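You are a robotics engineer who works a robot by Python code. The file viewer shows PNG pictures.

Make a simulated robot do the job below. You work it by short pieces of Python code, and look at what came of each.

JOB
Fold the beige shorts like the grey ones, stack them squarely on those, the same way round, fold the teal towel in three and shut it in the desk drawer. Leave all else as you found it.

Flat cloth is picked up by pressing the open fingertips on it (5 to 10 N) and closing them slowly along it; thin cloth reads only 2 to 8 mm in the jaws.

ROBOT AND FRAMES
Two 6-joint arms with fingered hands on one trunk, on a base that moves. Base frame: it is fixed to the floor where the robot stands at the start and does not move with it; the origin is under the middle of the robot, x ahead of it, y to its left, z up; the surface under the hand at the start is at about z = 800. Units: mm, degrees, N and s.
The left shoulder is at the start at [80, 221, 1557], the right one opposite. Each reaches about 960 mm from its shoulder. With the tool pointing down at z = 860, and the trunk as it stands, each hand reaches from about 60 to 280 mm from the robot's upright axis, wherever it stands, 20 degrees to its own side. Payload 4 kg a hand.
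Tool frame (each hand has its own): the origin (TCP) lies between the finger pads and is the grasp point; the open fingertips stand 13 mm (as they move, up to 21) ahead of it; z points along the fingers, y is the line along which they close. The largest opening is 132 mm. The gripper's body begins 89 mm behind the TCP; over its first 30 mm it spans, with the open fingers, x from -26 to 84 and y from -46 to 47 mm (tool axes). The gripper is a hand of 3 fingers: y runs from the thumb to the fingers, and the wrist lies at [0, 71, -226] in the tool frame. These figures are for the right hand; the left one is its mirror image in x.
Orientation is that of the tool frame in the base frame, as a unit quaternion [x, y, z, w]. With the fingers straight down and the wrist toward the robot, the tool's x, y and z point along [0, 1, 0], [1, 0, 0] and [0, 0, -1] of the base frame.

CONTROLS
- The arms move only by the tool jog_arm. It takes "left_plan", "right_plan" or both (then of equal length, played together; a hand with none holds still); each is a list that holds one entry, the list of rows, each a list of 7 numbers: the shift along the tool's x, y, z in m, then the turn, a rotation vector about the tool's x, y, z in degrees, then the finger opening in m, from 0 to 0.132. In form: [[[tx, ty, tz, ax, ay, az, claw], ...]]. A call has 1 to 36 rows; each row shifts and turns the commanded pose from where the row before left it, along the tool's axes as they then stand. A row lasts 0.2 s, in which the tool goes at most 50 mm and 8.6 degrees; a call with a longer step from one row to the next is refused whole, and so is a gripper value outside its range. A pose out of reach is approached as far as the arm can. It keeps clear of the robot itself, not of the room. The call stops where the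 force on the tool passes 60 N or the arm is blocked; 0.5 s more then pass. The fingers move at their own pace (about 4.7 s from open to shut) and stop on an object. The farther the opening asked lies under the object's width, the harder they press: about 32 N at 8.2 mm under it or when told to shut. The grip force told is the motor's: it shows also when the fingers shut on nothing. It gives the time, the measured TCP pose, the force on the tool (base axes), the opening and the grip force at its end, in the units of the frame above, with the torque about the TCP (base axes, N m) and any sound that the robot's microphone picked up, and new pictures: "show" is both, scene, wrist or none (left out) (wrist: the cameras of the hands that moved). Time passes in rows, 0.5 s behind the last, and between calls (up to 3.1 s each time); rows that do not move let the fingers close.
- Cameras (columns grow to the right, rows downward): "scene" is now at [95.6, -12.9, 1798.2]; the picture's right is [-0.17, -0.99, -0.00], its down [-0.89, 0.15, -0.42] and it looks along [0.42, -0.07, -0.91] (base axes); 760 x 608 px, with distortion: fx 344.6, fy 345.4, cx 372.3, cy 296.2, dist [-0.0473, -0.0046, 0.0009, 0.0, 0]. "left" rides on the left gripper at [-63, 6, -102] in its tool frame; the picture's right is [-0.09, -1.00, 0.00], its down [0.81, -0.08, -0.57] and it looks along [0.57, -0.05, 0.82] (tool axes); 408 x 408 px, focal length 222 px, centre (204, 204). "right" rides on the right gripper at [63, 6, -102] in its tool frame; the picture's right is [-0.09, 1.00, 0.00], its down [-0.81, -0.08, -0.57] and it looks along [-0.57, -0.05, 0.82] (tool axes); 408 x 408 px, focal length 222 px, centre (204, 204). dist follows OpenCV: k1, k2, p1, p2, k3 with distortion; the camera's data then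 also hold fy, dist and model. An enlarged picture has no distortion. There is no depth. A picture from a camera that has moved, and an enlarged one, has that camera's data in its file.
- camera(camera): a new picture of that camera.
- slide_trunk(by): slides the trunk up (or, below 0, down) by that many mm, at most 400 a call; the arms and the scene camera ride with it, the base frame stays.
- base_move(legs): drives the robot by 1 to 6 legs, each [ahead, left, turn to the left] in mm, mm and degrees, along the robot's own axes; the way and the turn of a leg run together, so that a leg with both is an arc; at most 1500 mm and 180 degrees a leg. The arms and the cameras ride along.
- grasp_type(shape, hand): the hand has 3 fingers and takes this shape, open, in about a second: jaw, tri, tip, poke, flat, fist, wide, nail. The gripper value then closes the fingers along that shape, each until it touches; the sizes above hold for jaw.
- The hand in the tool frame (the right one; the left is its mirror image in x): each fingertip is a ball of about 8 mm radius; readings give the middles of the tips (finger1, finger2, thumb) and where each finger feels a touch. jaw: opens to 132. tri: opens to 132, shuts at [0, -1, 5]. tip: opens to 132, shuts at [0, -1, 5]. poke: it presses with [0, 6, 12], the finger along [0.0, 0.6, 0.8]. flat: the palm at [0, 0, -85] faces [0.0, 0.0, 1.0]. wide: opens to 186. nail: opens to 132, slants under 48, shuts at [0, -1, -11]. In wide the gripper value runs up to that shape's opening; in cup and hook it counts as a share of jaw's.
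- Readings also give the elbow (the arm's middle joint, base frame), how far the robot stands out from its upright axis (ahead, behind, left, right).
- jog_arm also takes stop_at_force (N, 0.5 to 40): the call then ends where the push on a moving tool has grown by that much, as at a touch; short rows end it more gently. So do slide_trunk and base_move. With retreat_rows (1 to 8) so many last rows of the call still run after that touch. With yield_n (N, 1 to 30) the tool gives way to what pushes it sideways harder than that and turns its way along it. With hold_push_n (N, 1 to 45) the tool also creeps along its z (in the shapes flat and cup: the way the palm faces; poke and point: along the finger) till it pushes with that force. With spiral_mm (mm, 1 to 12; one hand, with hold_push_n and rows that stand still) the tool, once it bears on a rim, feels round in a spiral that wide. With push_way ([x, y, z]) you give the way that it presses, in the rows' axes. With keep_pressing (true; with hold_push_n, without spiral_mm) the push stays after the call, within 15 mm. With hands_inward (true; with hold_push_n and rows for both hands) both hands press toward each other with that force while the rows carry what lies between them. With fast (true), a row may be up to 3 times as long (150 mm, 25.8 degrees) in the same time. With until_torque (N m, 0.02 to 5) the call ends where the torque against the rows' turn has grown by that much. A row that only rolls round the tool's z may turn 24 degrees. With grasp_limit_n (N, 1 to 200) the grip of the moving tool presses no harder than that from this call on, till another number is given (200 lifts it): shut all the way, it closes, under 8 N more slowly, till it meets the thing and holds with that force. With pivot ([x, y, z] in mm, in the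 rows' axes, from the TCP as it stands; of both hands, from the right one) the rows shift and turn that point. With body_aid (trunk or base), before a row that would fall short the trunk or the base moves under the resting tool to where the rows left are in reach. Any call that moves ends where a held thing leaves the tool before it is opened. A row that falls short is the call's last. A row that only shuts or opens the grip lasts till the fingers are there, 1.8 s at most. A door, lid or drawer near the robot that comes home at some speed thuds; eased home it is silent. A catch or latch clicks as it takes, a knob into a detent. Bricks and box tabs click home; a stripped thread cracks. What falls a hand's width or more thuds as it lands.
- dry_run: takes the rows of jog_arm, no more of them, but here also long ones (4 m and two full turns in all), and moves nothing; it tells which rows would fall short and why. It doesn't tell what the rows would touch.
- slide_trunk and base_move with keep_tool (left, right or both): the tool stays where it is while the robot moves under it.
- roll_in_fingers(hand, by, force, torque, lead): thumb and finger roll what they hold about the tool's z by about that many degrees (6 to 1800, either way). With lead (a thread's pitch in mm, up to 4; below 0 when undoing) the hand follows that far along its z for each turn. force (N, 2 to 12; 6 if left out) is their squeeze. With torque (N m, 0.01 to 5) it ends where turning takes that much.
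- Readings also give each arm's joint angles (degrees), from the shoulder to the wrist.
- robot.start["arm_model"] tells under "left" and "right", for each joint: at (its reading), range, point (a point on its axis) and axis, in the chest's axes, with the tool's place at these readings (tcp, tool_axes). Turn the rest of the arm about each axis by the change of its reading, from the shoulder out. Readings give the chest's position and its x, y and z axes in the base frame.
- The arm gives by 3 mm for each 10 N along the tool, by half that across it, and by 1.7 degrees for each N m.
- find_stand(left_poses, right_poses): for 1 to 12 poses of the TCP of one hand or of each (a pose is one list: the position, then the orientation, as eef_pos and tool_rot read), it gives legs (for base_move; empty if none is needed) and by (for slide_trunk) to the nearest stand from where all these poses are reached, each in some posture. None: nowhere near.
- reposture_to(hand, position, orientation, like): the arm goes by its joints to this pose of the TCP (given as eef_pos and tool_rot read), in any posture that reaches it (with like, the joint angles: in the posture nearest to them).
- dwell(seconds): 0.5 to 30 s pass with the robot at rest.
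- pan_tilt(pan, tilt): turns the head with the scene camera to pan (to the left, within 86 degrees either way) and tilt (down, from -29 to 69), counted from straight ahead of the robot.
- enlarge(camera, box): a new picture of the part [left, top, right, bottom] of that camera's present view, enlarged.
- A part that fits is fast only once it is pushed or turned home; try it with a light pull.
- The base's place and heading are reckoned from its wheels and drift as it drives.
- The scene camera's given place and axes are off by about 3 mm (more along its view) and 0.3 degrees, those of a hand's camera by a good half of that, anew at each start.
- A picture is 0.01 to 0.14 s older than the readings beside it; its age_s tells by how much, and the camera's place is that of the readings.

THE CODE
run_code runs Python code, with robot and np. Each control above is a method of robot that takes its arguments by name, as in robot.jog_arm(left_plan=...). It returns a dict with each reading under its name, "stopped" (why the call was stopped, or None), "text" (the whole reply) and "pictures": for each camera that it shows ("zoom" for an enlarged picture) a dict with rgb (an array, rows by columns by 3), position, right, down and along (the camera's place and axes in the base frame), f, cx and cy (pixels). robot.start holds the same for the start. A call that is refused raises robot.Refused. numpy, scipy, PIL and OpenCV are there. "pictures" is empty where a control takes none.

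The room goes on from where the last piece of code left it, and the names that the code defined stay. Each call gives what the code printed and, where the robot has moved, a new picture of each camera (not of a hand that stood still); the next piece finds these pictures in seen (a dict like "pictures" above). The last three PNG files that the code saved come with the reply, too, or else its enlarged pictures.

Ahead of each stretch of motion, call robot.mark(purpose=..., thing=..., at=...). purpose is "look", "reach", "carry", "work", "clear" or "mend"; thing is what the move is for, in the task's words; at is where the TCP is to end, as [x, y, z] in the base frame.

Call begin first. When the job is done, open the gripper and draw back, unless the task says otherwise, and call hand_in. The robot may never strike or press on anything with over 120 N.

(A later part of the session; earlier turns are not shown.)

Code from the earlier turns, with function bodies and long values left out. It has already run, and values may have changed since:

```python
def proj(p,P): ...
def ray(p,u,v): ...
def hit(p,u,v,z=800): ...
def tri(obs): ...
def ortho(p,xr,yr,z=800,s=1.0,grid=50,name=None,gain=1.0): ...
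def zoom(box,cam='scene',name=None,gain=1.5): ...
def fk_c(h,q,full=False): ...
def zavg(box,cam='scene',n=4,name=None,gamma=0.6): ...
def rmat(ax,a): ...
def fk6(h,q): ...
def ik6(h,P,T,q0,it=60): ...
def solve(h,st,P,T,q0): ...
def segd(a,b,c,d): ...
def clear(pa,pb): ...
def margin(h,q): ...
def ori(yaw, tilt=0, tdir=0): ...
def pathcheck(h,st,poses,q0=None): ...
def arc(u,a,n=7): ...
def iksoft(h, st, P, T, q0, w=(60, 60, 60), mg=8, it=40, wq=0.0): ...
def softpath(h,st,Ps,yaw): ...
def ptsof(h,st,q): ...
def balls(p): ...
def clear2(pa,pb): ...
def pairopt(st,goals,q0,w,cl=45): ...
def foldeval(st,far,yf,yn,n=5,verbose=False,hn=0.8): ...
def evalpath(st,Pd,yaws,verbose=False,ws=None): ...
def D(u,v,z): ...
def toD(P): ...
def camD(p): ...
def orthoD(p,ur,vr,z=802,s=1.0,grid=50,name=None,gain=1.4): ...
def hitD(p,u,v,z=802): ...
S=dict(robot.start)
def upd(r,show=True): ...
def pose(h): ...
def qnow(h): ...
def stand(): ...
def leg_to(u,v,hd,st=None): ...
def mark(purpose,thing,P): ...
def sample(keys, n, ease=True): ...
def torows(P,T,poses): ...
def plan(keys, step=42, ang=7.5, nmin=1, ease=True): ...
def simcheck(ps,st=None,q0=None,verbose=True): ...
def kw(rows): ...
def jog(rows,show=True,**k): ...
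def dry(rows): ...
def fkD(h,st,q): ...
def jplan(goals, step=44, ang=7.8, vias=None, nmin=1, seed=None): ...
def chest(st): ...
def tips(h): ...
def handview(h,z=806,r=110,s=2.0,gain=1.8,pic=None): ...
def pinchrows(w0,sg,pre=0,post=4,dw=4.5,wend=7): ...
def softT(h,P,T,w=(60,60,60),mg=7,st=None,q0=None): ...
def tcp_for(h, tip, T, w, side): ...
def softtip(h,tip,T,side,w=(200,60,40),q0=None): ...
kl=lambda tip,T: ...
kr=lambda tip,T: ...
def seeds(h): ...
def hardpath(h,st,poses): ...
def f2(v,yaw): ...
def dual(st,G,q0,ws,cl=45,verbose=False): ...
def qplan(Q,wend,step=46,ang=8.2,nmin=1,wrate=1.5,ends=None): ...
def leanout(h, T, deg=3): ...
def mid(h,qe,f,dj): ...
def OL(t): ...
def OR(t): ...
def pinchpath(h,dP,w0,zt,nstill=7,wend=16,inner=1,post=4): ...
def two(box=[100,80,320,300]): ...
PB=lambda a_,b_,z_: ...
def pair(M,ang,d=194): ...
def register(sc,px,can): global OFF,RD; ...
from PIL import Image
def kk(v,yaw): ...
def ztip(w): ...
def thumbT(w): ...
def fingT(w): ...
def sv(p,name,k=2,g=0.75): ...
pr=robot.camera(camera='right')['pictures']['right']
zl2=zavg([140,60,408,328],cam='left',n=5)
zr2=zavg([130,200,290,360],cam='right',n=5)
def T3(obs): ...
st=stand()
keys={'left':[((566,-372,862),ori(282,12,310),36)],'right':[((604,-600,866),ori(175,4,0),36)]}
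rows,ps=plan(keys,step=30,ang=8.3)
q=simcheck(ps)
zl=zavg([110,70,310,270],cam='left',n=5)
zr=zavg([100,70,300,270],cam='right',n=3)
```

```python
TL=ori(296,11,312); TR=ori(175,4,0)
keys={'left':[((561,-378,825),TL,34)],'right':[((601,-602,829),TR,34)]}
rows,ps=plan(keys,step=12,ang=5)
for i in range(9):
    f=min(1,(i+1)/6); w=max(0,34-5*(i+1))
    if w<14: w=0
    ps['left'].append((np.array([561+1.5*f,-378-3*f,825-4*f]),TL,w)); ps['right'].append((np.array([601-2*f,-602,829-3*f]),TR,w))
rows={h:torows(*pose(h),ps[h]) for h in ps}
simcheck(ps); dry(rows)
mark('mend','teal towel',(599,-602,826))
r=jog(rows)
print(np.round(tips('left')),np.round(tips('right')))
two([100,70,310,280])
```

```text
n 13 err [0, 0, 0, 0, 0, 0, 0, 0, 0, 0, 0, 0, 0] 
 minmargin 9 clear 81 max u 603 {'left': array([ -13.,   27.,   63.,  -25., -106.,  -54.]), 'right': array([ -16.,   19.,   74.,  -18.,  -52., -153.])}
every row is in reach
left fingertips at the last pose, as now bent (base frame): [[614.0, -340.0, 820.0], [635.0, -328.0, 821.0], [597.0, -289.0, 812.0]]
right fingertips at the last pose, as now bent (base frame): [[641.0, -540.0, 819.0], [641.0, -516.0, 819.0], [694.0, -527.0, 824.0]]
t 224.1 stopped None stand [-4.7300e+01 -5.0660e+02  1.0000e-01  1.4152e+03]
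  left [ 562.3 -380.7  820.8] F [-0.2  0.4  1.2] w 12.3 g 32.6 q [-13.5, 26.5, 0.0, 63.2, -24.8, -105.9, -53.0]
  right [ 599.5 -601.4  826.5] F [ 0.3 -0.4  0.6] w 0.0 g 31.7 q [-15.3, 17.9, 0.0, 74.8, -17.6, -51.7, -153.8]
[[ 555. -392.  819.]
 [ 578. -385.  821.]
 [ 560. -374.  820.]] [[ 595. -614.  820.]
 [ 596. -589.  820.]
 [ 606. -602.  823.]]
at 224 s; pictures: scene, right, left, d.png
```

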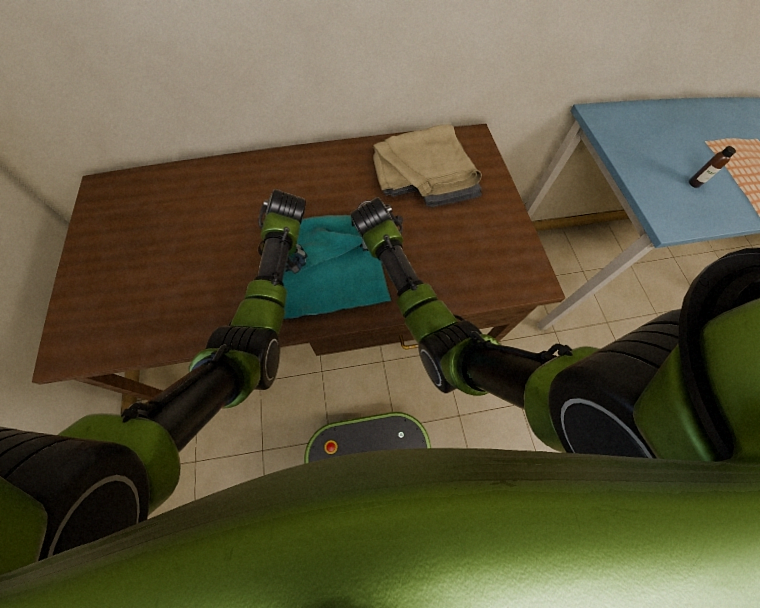

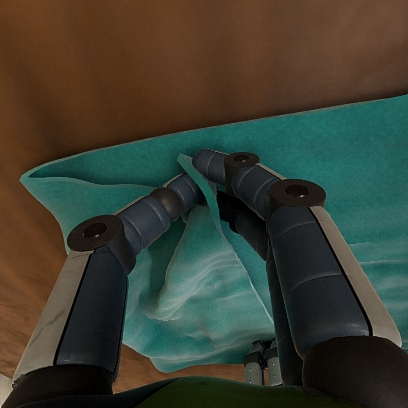

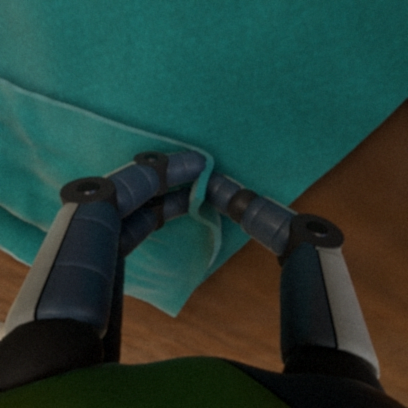

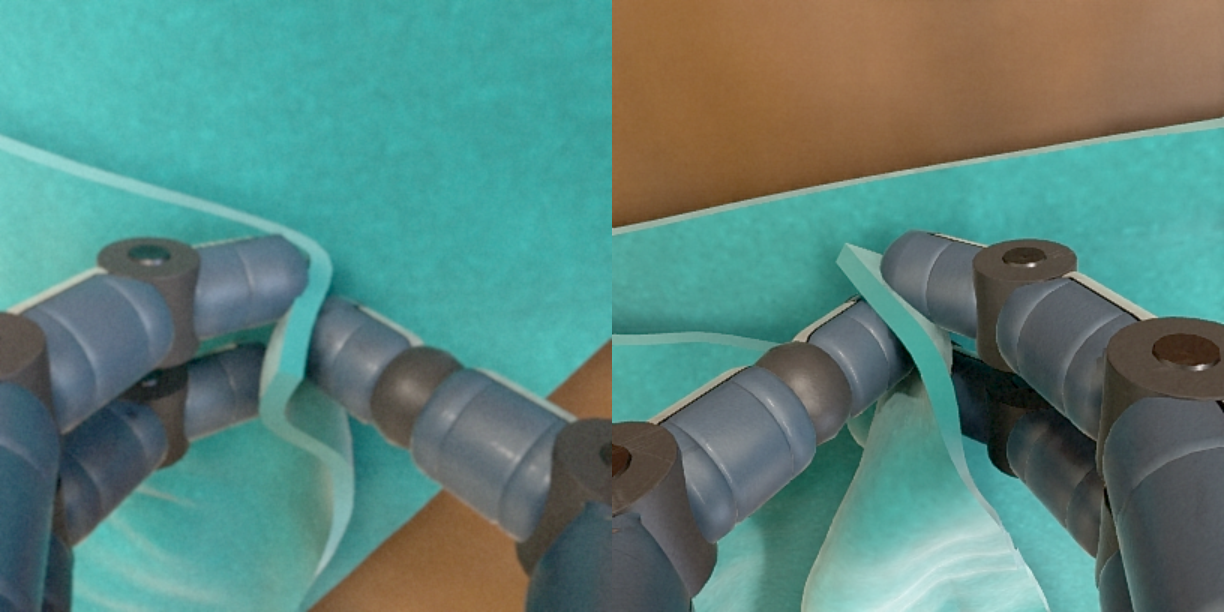

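```python
print(S['right_fingertips'],S.get('right_touch'),r.get('right_touch'),r.get('left_touch'))
print(r['text'][:1500])
zr=zavg([150,130,260,240],cam='right',n=4); sv(zr,'a.png')
z2=zavg([335,215,395,265],name='b.png',n=4,gamma=0.8)
```

```text
[[12.9, 4.2, 6.5], [-12.4, 5.1, 5.9], [-0.1, -6.0, 3.5]] None None None
time_s: 224.1
left_eef_pos: [609.5, -311.1, 820.8]
left_tool_rot: [0.958, 0.269, 0.048, 0.083]
left_force: [-0.2, 0.4, 1.2]
left_mean force: [-0.15, 0.38, 1.08]
left_torque: [-0.06, -0.06, 0.03]
left_width: 12.3
left_grip_force: 32.6
left_shape: jaw
left_fingertips: [[-11.8, 6.6, 2.3], [12.0, 10.0, 2.6], [0.3, -7.1, -0.4]]
left_joint angles: [-13.5, 26.5, 0.0, 63.2, -24.8, -105.9, -53.0]
left_elbow: [273.0, -293.0, 1097.0]
right_eef_pos: [666.9, -527.4, 826.5]
right_tool_rot: [0.709, -0.705, 0.022, -0.027]
right_force: [0.3, -0.4, 0.6]
right_mean force: [0.24, -0.39, 0.51]
right_torque: [0.09, 0.06, 0.04]
right_width: 0.0
right_grip_force: 31.7
right_shape: jaw
right_fingertips: [[12.9, 4.2, 6.5], [-12.4, 5.1, 5.9], [-0.1, -6.0, 3.5]]
right_joint angles: [-15.3, 17.9, 0.0, 74.8, -17.6, -51.7, -153.8]
right_elbow: [256.0, -651.0, 1070.0]
left joints allow a turn about the tool's z of: [110.0, -30.0]
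right joints allow a turn about the tool's z of: [130.0, -10.0]
trunk travel left (down, up): [-668.0, 172.0]
robot x, y, heading: [14.1, -492.9, 5.4]
stands out: [700.0, 290.0, 310.0, 310.0]
chest position: [18.5, -491.2, 1415.2]
chest axes: [[0.9956, 0.0938, -0.0029], [-0.0938, 0.9956, 0.0], [0.0029, 0.0003, 1.0]]
head pan, tilt: [-9.6, 64.7]
at 224 s; pictures: a.png, b.png
```

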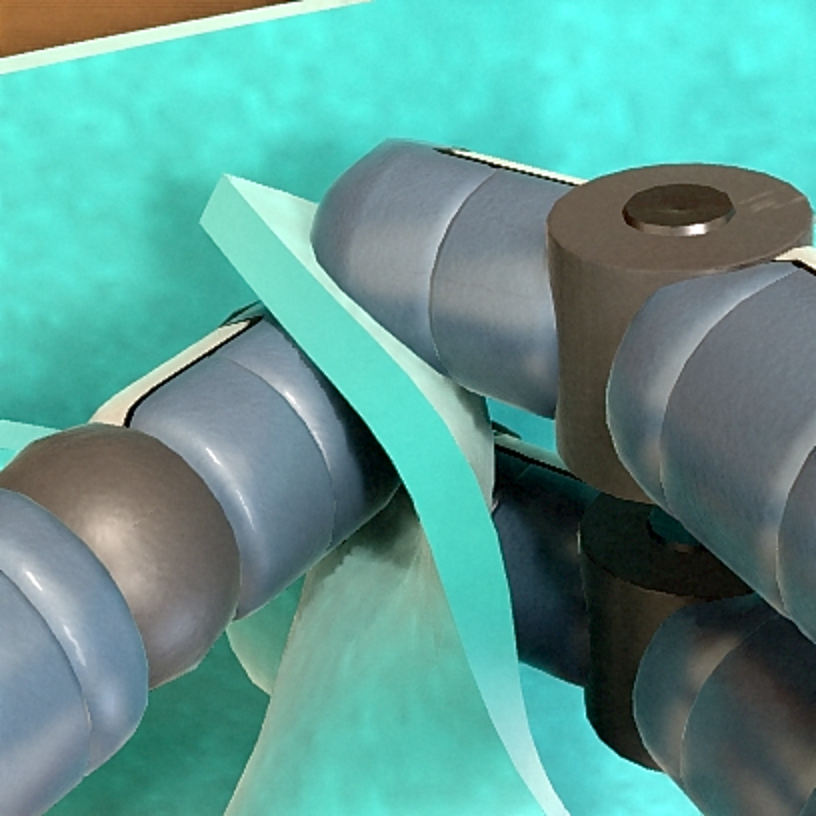

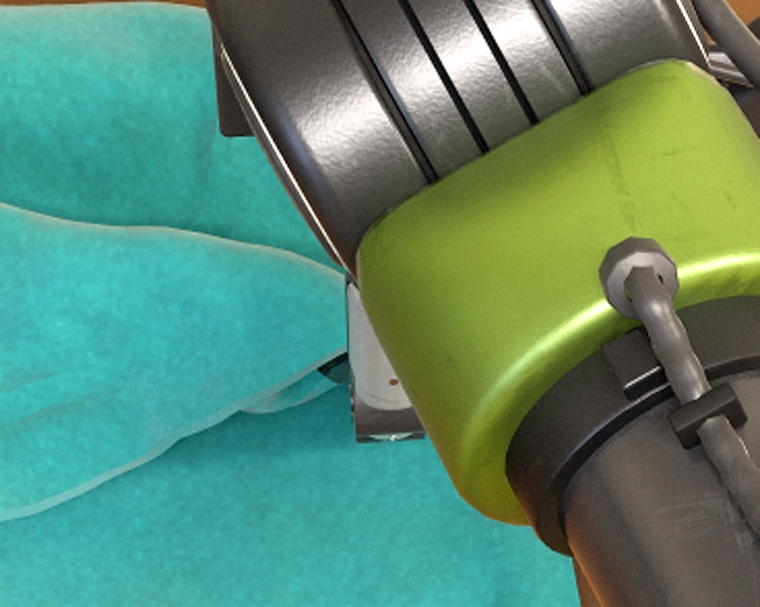

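```python
st=stand()
for P in [(660,-350,935),(735,-338,1005),(756,-338,958),(690,-340,915),(596,-342,832)]:
    for yw,t,td in ((296,20,345),(285,20,350),(296,26,345)):
        qq,e,_=solve('left',st,np.array(P,float),ori(yw,t,td),qnow('left')); print(P,yw,t,np.round(qq),round(e,1))
keys={'left':[((572,-375,850),ori(295,13,325),0),((615,-356,900),ori(292,17,340),0)],'right':[((603,-603,855),ori(175,6,0),0),((620,-606,902),ori(175,9,0),0)]}
rows,ps=plan(keys,step=20,ang=5)
simcheck(ps); dry(rows)
mark('mend','teal towel',(620,-606,902))
r=jog(rows)
z1=zavg([240,160,420,330],name='a.png',n=2,gamma=0.7)
two([0,0,408,408])
```

```text
(660, -350, 935) 296 20 [ -10.   35.   67.  -31. -106.  -56.] 0.0
(660, -350, 935) 285 20 [ -11.   33.   69.  -36. -101.  -65.] 0.0
(660, -350, 935) 296 26 [ -10.   31.   73.  -30. -102.  -54.] 0.0
(735, -338, 1005) 296 20 [  -8.   52.   48.  -31. -103.  -57.] 0.3
(735, -338, 1005) 285 20 [ -9.  49.  52. -36. -98. -66.] 0.2
(735, -338, 1005) 296 26 [  -8.   46.   58.  -30. -101.  -56.] 0.1
(756, -338, 958) 296 20 [ -8.  63.  18. -30. -86. -48.] 0.2
(756, -338, 958) 285 20 [ -9.  56.  31. -36. -87. -58.] 0.1
(756, -338, 958) 296 26 [ -7.  52.  40. -29. -90. -50.] 0.0
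(690, -340, 915) 296 20 [ -9.  41.  53. -30. -98. -54.] 0.0
(690, -340, 915) 285 20 [-10.  39.  57. -36. -94. -62.] 0.0
(690, -340, 915) 296 26 [ -8.  36.  61. -29. -96. -52.] 0.0
(596, -342, 832) 296 20 [-10.  23.  69. -30. -98. -51.] 0.1
(596, -342, 832) 285 20 [-12.  21.  71. -36. -93. -58.] 0.0
(596, -342, 832) 296 26 [-10.  19.  75. -29. -93. -49.] 0.0
n 8 err [0, 0, 0, 0, 0, 0, 0, 0] 
 minmargin 8 clear 81 max u 620 {'left': array([ -11.,   29.,   72.,  -31., -106.,  -60.]), 'right': array([ -15.,   19.,   84.,  -18.,  -57., -156.])}
every row is in reach
left fingertips at the last pose, as now bent (base frame): [[653.0, -294.0, 897.0], [676.0, -285.0, 902.0], [657.0, -276.0, 899.0]]
right fingertips at the last pose, as now bent (base frame): [[684.0, -542.0, 895.0], [683.0, -518.0, 895.0], [694.0, -530.0, 899.0]]
t 226.3 stopped None stand [-4.7300e+01 -5.0660e+02  1.0000e-01  1.4151e+03]
  left [ 615.2 -356.6  900.2] F [-0.1 -2.8  1.9] w 11.7 g 32.2 q [-12.0, 28.2, 0.0, 73.0, -31.4, -106.3, -59.0]
  right [ 619.6 -605.7  902.4] F [-0.   2.1 -0.8] w 0.0 g 32.0 q [-14.8, 18.0, 0.0, 85.8, -17.2, -57.1, -156.8]
at 227 s; pictures: scene, right, left, a.png, d.png
```

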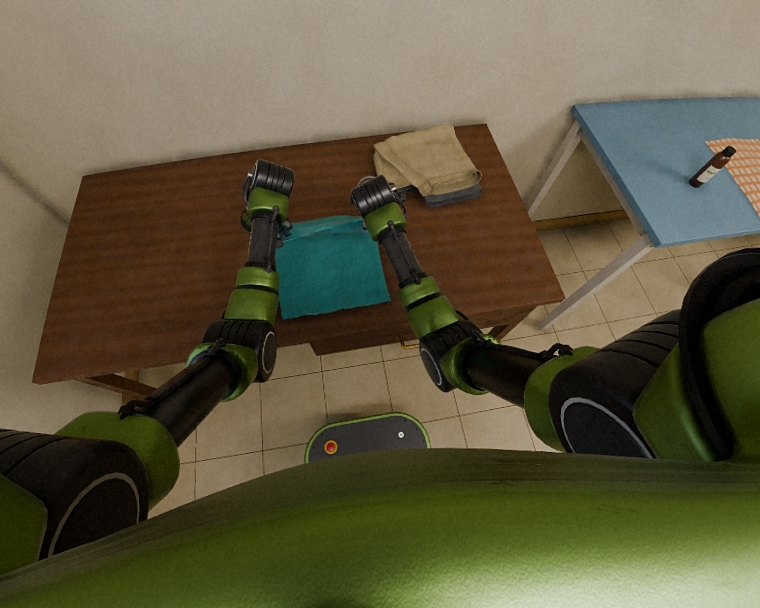

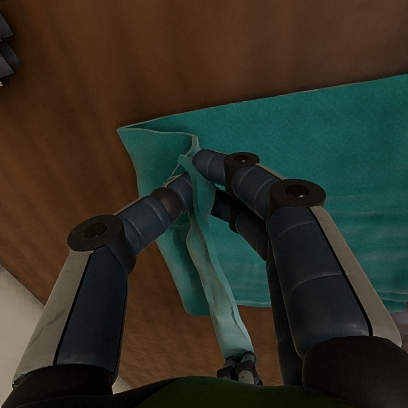

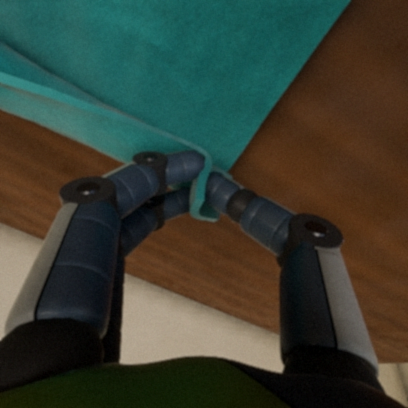

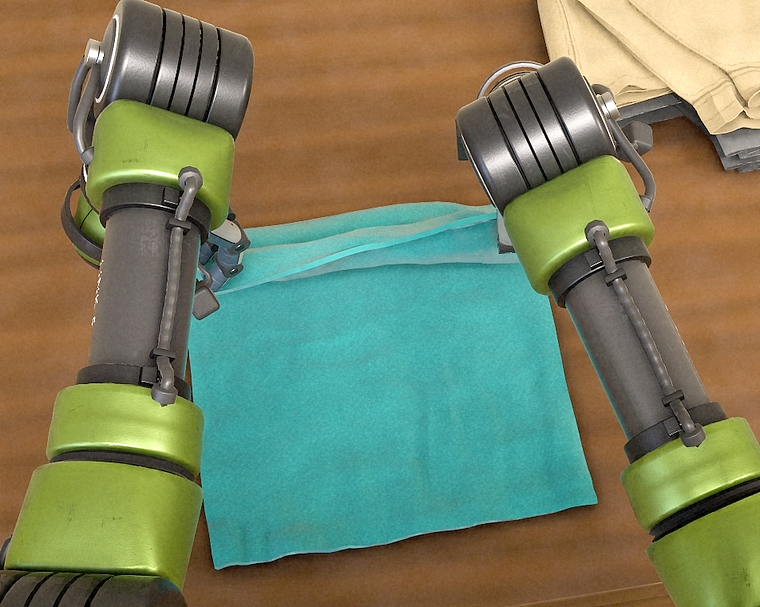

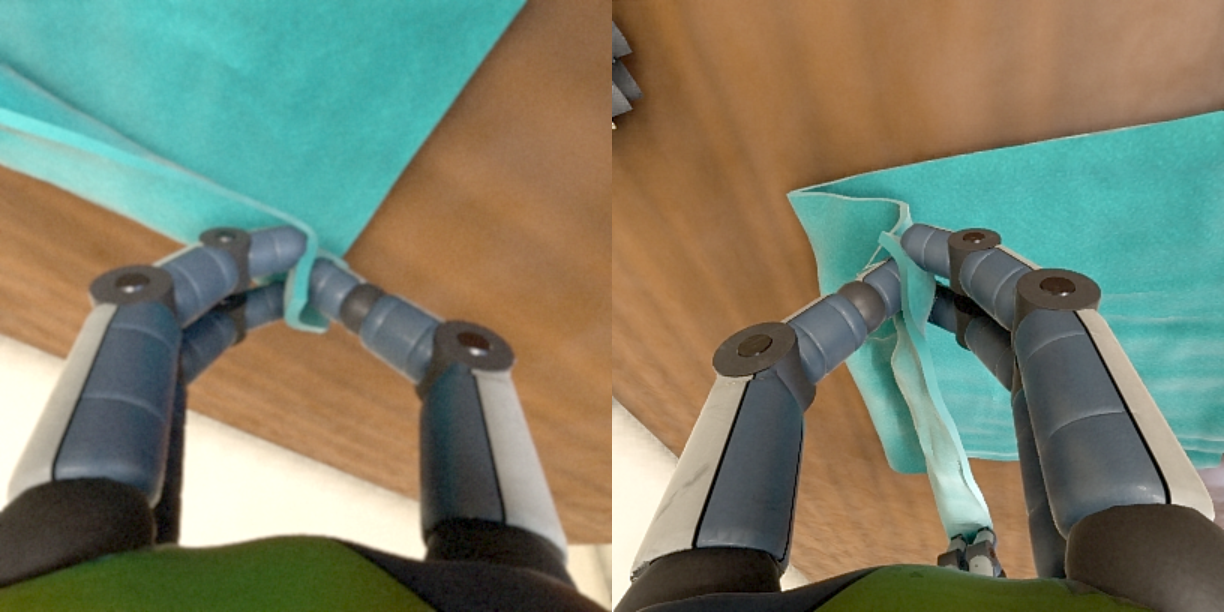

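```python
keys={'left':[((670,-353,965),ori(290,20,345),0),((728,-351,1002),ori(288,23,348),0),((757,-351,956),ori(288,25,348),0)],
      'right':[((672,-599,965),ori(175,12,0),0),((730,-596,1002),ori(175,14,0),0),((759,-596,956),ori(175,15,0),0)]}
rows,ps=plan(keys,step=24,ang=5)
simcheck(ps); dry(rows)
mark('mend','teal towel',(759,-596,956))
r=jog(rows)
z1=zavg([240,140,420,330],name='a.png',n=2,gamma=0.7)
im=orthoD(z1,(380,900),(-750,-250),z=805,s=2,grid=50,name='b.png',gain=1.8)
two([0,0,408,408])
```

```text
n 13 err [0, 0, 0, 0, 0, 0, 0, 0, 0, 0, 0, 0, 0] 
 minmargin 8 clear 88 max u 759 {'left': array([ -9.,  51.,  40., -34., -87., -55.]), 'right': array([ -13.,   40.,   56.,  -20.,  -45., -154.])}
every row is in reach
left fingertips at the last pose, as now bent (base frame): [[795.0, -276.0, 951.0], [816.0, -268.0, 960.0], [799.0, -258.0, 955.0]]
right fingertips at the last pose, as now bent (base frame): [[823.0, -520.0, 948.0], [822.0, -496.0, 949.0], [832.0, -508.0, 953.0]]
t 229.8 stopped None stand [-4.7300e+01 -5.0660e+02  1.0000e-01  1.4152e+03]
  left [ 757.6 -351.9  956.2] F [ 0.2 -1.2  2.5] w 11.4 g 31.9 q [-10.1, 50.0, 0.0, 42.2, -33.8, -88.5, -54.6]
  right [ 759.2 -596.5  955.4] F [ 0.4  0.2 -1. ] w 0.0 g 31.7 q [-12.8, 39.4, 0.0, 58.5, -19.1, -45.8, -155.1]
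at 230 s; pictures: scene, right, left, a.png, b.png, d.png
```

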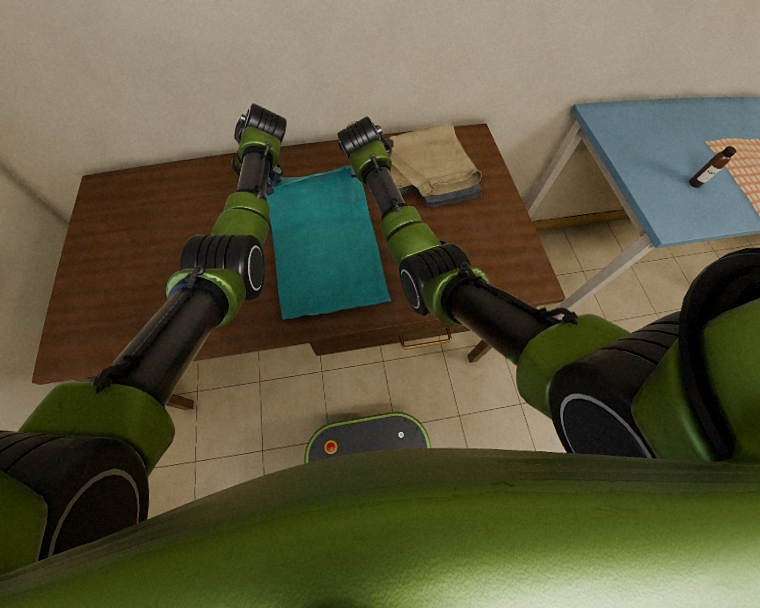

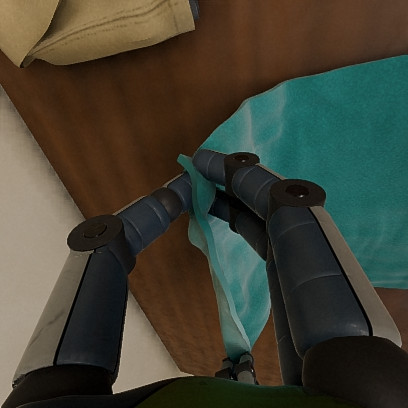

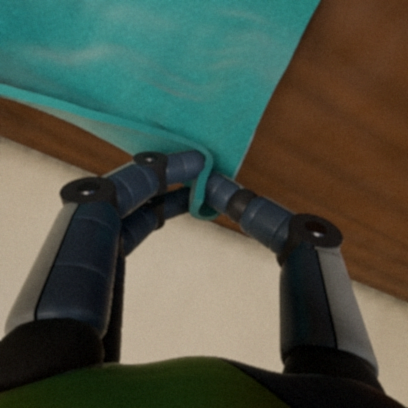

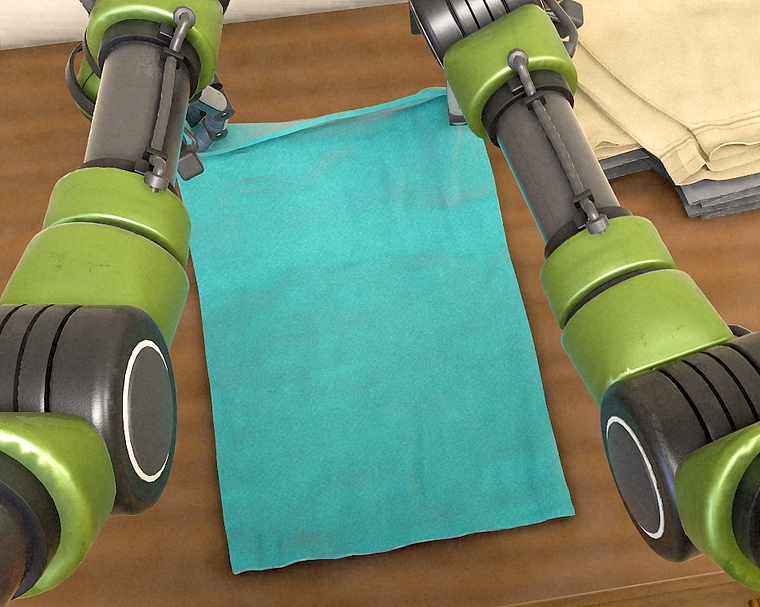

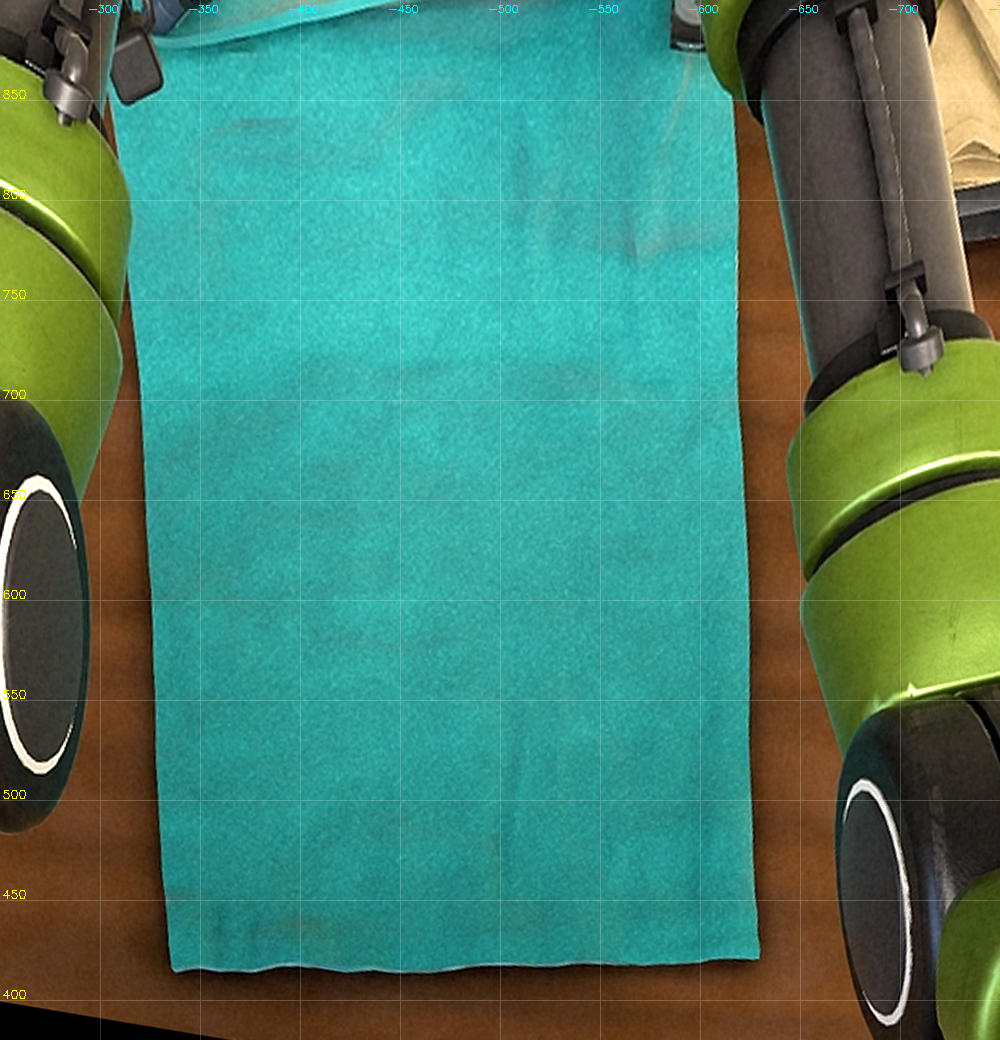

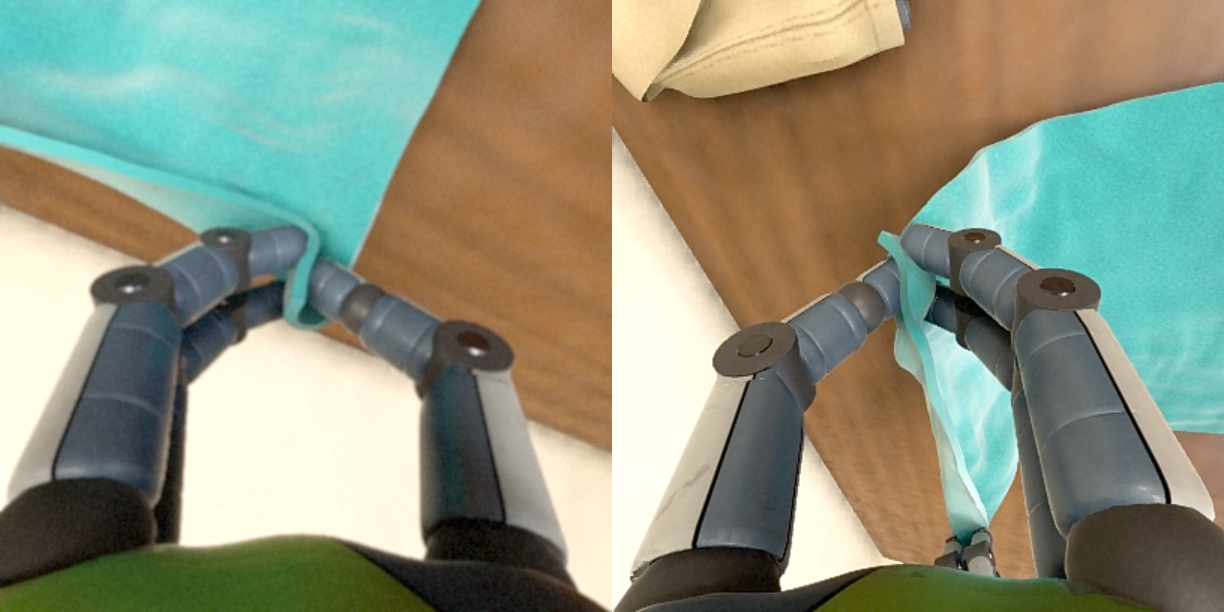

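```python
print(hitD(seen['right'],289,79,805),hitD(seen['right'],245,100,805),hitD(seen['right'],245,100,840))
keys={'left':[((748,-349,930),ori(288,24,348),0),((700,-349,905),ori(286,22,348),0),((648,-350,868),ori(282,19,345),0),((606,-352,830),ori(278,16,340),0)],
      'right':[((750,-594,930),ori(175,16,0),0),((702,-594,905),ori(175,19,0),0),((650,-595,868),ori(175,22,0),0),((609,-597,832),ori(175,24,0),0)]}
rows,ps=plan(keys,step=22,ang=5)
simcheck(ps); dry(rows)
mark('mend','teal towel',(609,-597,832))
r=jog(rows)
z1=zavg([240,170,420,330],name='a.png',n=2,gamma=0.7)
im=orthoD(z1,(380,800),(-750,-250),z=808,s=2,grid=50,name='b.png',gain=1.8)
two([0,0,408,408])
```

```text
[ 710.5 -622.6  805. ] [ 751.8 -609.8  805. ] [ 747.6 -616.8  840. ]
n 16 err [0, 0, 0, 0, 0, 0, 0, 0, 0, 0, 0, 0, 0, 0, 0, 0] 
 minmargin 18 clear 88 max u 759 {'left': array([-12.,  25.,  66., -35., -91., -66.]), 'right': array([ -19.,   10.,   80.,  -38.,  -33., -134.])}
every row is in reach
left fingertips at the last pose, as now bent (base frame): [[641.0, -289.0, 826.0], [664.0, -285.0, 831.0], [649.0, -272.0, 829.0]]
right fingertips at the last pose, as now bent (base frame): [[675.0, -533.0, 823.0], [674.0, -509.0, 824.0], [683.0, -521.0, 830.0]]
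t 233.8 stopped None stand [-4.7300e+01 -5.0660e+02  1.0000e-01  1.4152e+03]
  left [ 605.5 -351.8  830.2] F [ 0.7 -2.5  1.4] w 11.4 g 32.0 q [-12.6, 24.4, 0.0, 66.7, -35.0, -90.9, -64.7]
  right [ 609.1 -595.5  831.2] F [ 0.2  1.6 -0.9] w 0.0 g 32.5 q [-18.1, 9.0, 0.0, 80.3, -38.3, -32.6, -134.4]
at 234 s; pictures: scene, right, left, a.png, b.png, d.png
```

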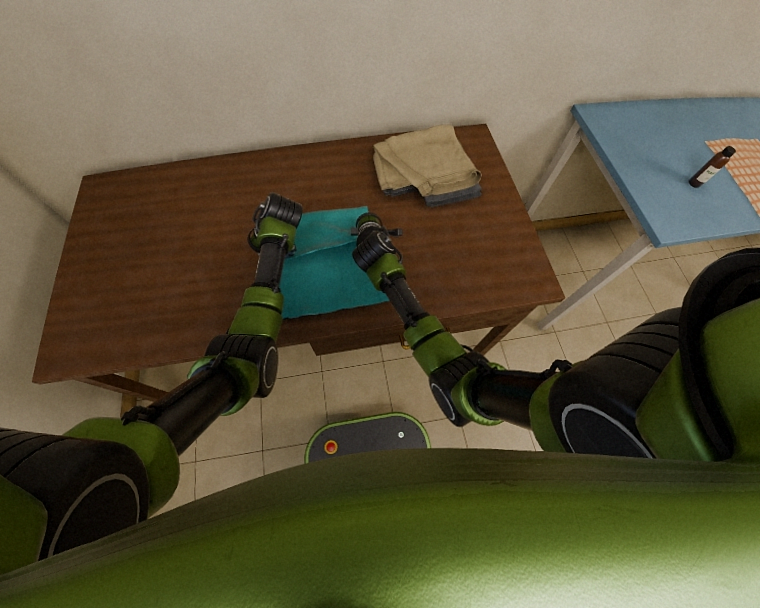

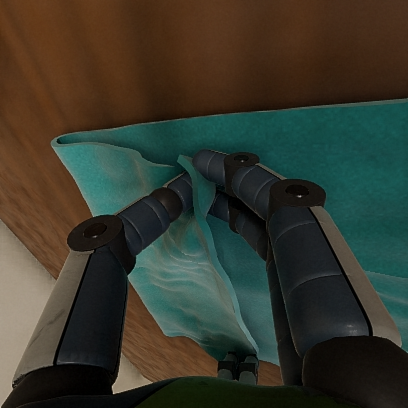

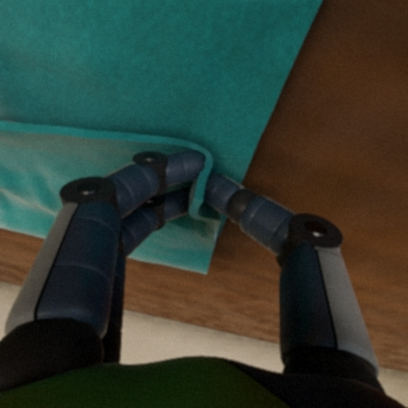

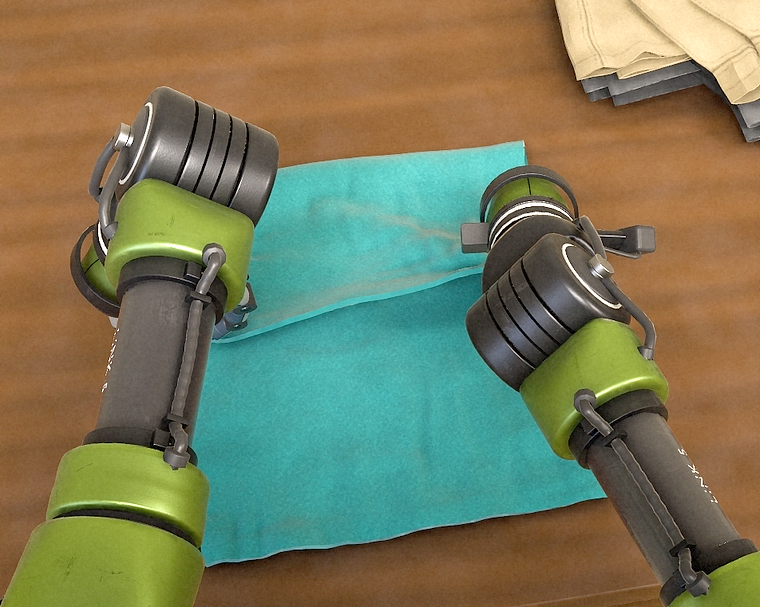

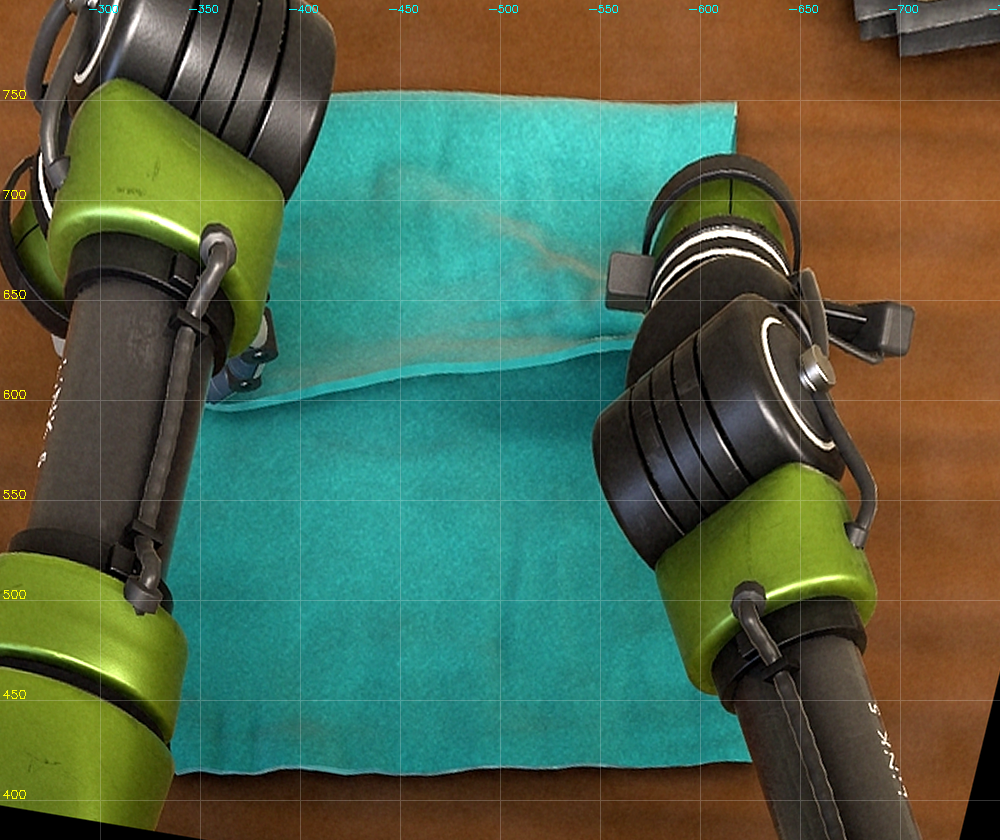

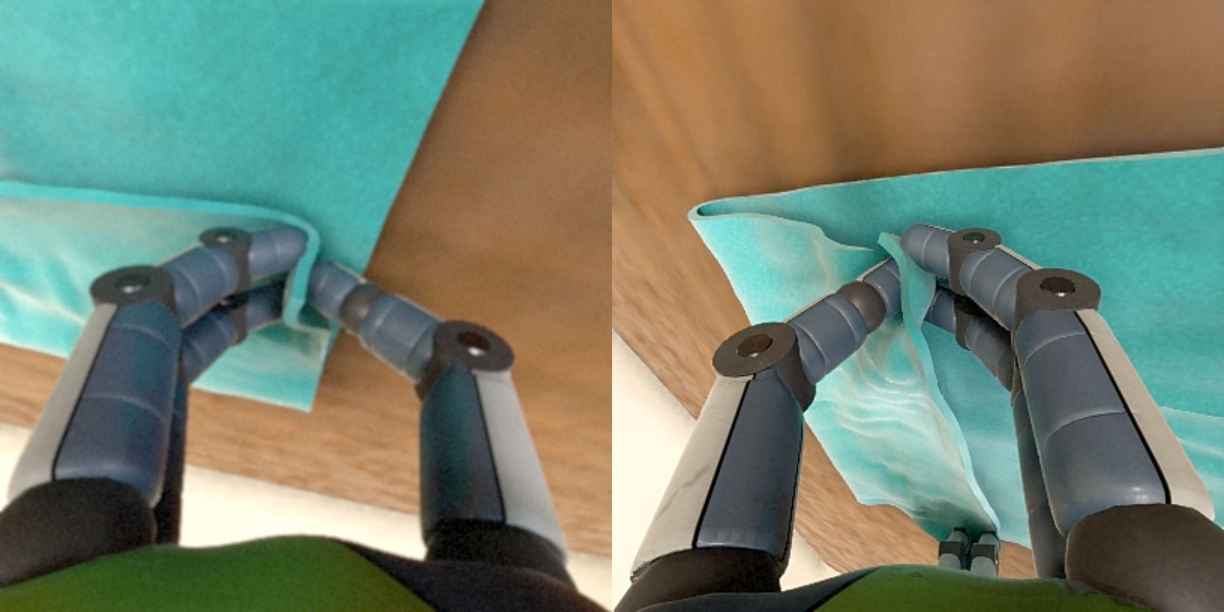

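```python
def thumbT(w): return np.array([0,-(w/2+8.5),4.])
def fingT(w): return np.array([0,(w/2+8.5),5.3])
ws=[14,19,24,29,34,39,44,48,50,50,50,50]
# right: thumb runs toward the robot
P,T=pose('right'); th0=tips('right')[2]; t0=T.T@(th0-P); print(th0,t0)
tilt=[22,19,16,13,10,7,5,4,4,4,4,4]; du=[0,-1,-4,-9,-16,-24,-33,-42,-48,-52,-54,-55]; zz=[830,830,829,827,826,824,823,823,828,840,855,866]
wr=[6,11,17,22,28,33,39,44,50,50,50,50]
L=[]
for i,(t,w,d,z) in enumerate(zip(tilt,wr,du,zz)):
    b=min(1,(i+1)/3); Tn=ori(175,t,0); th=np.array([th0[0]+d,th0[1]+d*0.3,z]); L.append((th-Tn@(b*thumbT(w)+(1-b)*t0),Tn,w))
ps={'right':L}; print(np.round([(p+t@fingT(w))[2] for p,t,w in L]))
# left: fingers run outward
P,T=pose('left'); f0=tips('left')[:2].mean(0); t0=T.T@(f0-P); print(f0,t0)
dv=[0,1,3,6,10,14,18,21,22,22,22,22]; zz=[829,829,828,826,825,824,824,824,829,841,856,867]; tl=[16,15,14,13,12,11,10,10,10,10,10,10]
L=[]
for i,(t,w,d,z) in enumerate(zip(tl,ws,dv,zz)):
    b=min(1,(i+1)/4); Tn=ori(278,t,340); f=np.array([f0[0]-0.3*d,f0[1]+d,z]); L.append((f-Tn@(b*fingT(w)+(1-b)*t0),Tn,w+2))
ps['left']=L; print(np.round([(p+t@thumbT(w))[2] for p,t,w in L]))
rows={h:torows(*pose(h),ps[h]) for h in ps}
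print(np.round(np.array(rows['left'])[:,:3]*1000).tolist(),np.round(np.array(rows['right'])[:,:3]*1000).tolist())
simcheck(ps); dry(rows)
mark('clear','teal towel',ps['right'][-1][0])
r=jog(rows)
z1=zavg([240,170,420,330],name='a.png',n=2,gamma=0.7)
im=orthoD(z1,(380,800),(-750,-250),z=808,s=2,grid=50,name='b.png',gain=1.8)
two([0,0,408,408])
```

```text
[ 615.96735002 -595.92549668  830.46806546] [-0.1 -6.   3.5]
[821. 820. 818. 817. 817. 817. 817. 817. 822. 834. 849. 860.]
[ 607.46959952 -360.56908972  828.79016624] [0.2  8.65 2.7 ]
[825. 825. 824. 822. 821. 820. 820. 820. 825. 837. 852. 863.]
[[0.0, -2.0, -1.0], [-0.0, -4.0, -1.0], [-0.0, -6.0, -0.0], [-1.0, -9.0, 1.0], [-1.0, -7.0, 0.0], [-1.0, -7.0, 0.0], [-1.0, -7.0, -1.0], [-0.0, -5.0, -0.0], [1.0, -2.0, -5.0], [2.0, 1.0, -12.0], [2.0, 1.0, -15.0], [2.0, 1.0, -11.0]] [[-0.0, 2.0, -0.0], [0.0, 4.0, -1.0], [1.0, 9.0, -1.0], [2.0, 7.0, -0.0], [3.0, 10.0, -2.0], [3.0, 10.0, -1.0], [3.0, 12.0, -1.0], [3.0, 11.0, -1.0], [2.0, 8.0, -5.0], [1.0, 3.0, -12.0], [1.0, 1.0, -15.0], [0.0, 0.0, -11.0]]
n 12 err [0, 0, 0, 0, 0, 0, 0, 0, 0, 0, 0, 0] 
 minmargin 17 clear 102 max u 607 {'left': array([ -8.,  26.,  72., -37., -98., -76.]), 'right': array([ -17.,    8.,   96.,  -17.,  -63., -155.])}
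every row is in reach
left fingertips at the last pose, as now bent (base frame): [[627.0, -243.0, 866.0], [650.0, -239.0, 869.0], [635.0, -227.0, 869.0]]
right fingertips at the last pose, as now bent (base frame): [[593.0, -555.0, 861.0], [591.0, -531.0, 861.0], [602.0, -543.0, 864.0]]
t 236.8 stopped None stand [-4.7300e+01 -5.0660e+02  1.0000e-01  1.4151e+03]
  left [ 595.4 -304.6  869.2] F [ 0.8 -0.2  0.9] w 50.2 g 0.2 q [-8.3, 25.4, 0.0, 72.0, -36.6, -98.6, -76.1]
  right [ 527.1 -610.5  867.4] F [ 0.   0.  -0.4] w 49.9 g 0.2 q [-16.6, 6.5, 0.0, 96.8, -16.7, -62.0, -155.5]
at 237 s; pictures: scene, right, left, a.png, b.png, d.png
```

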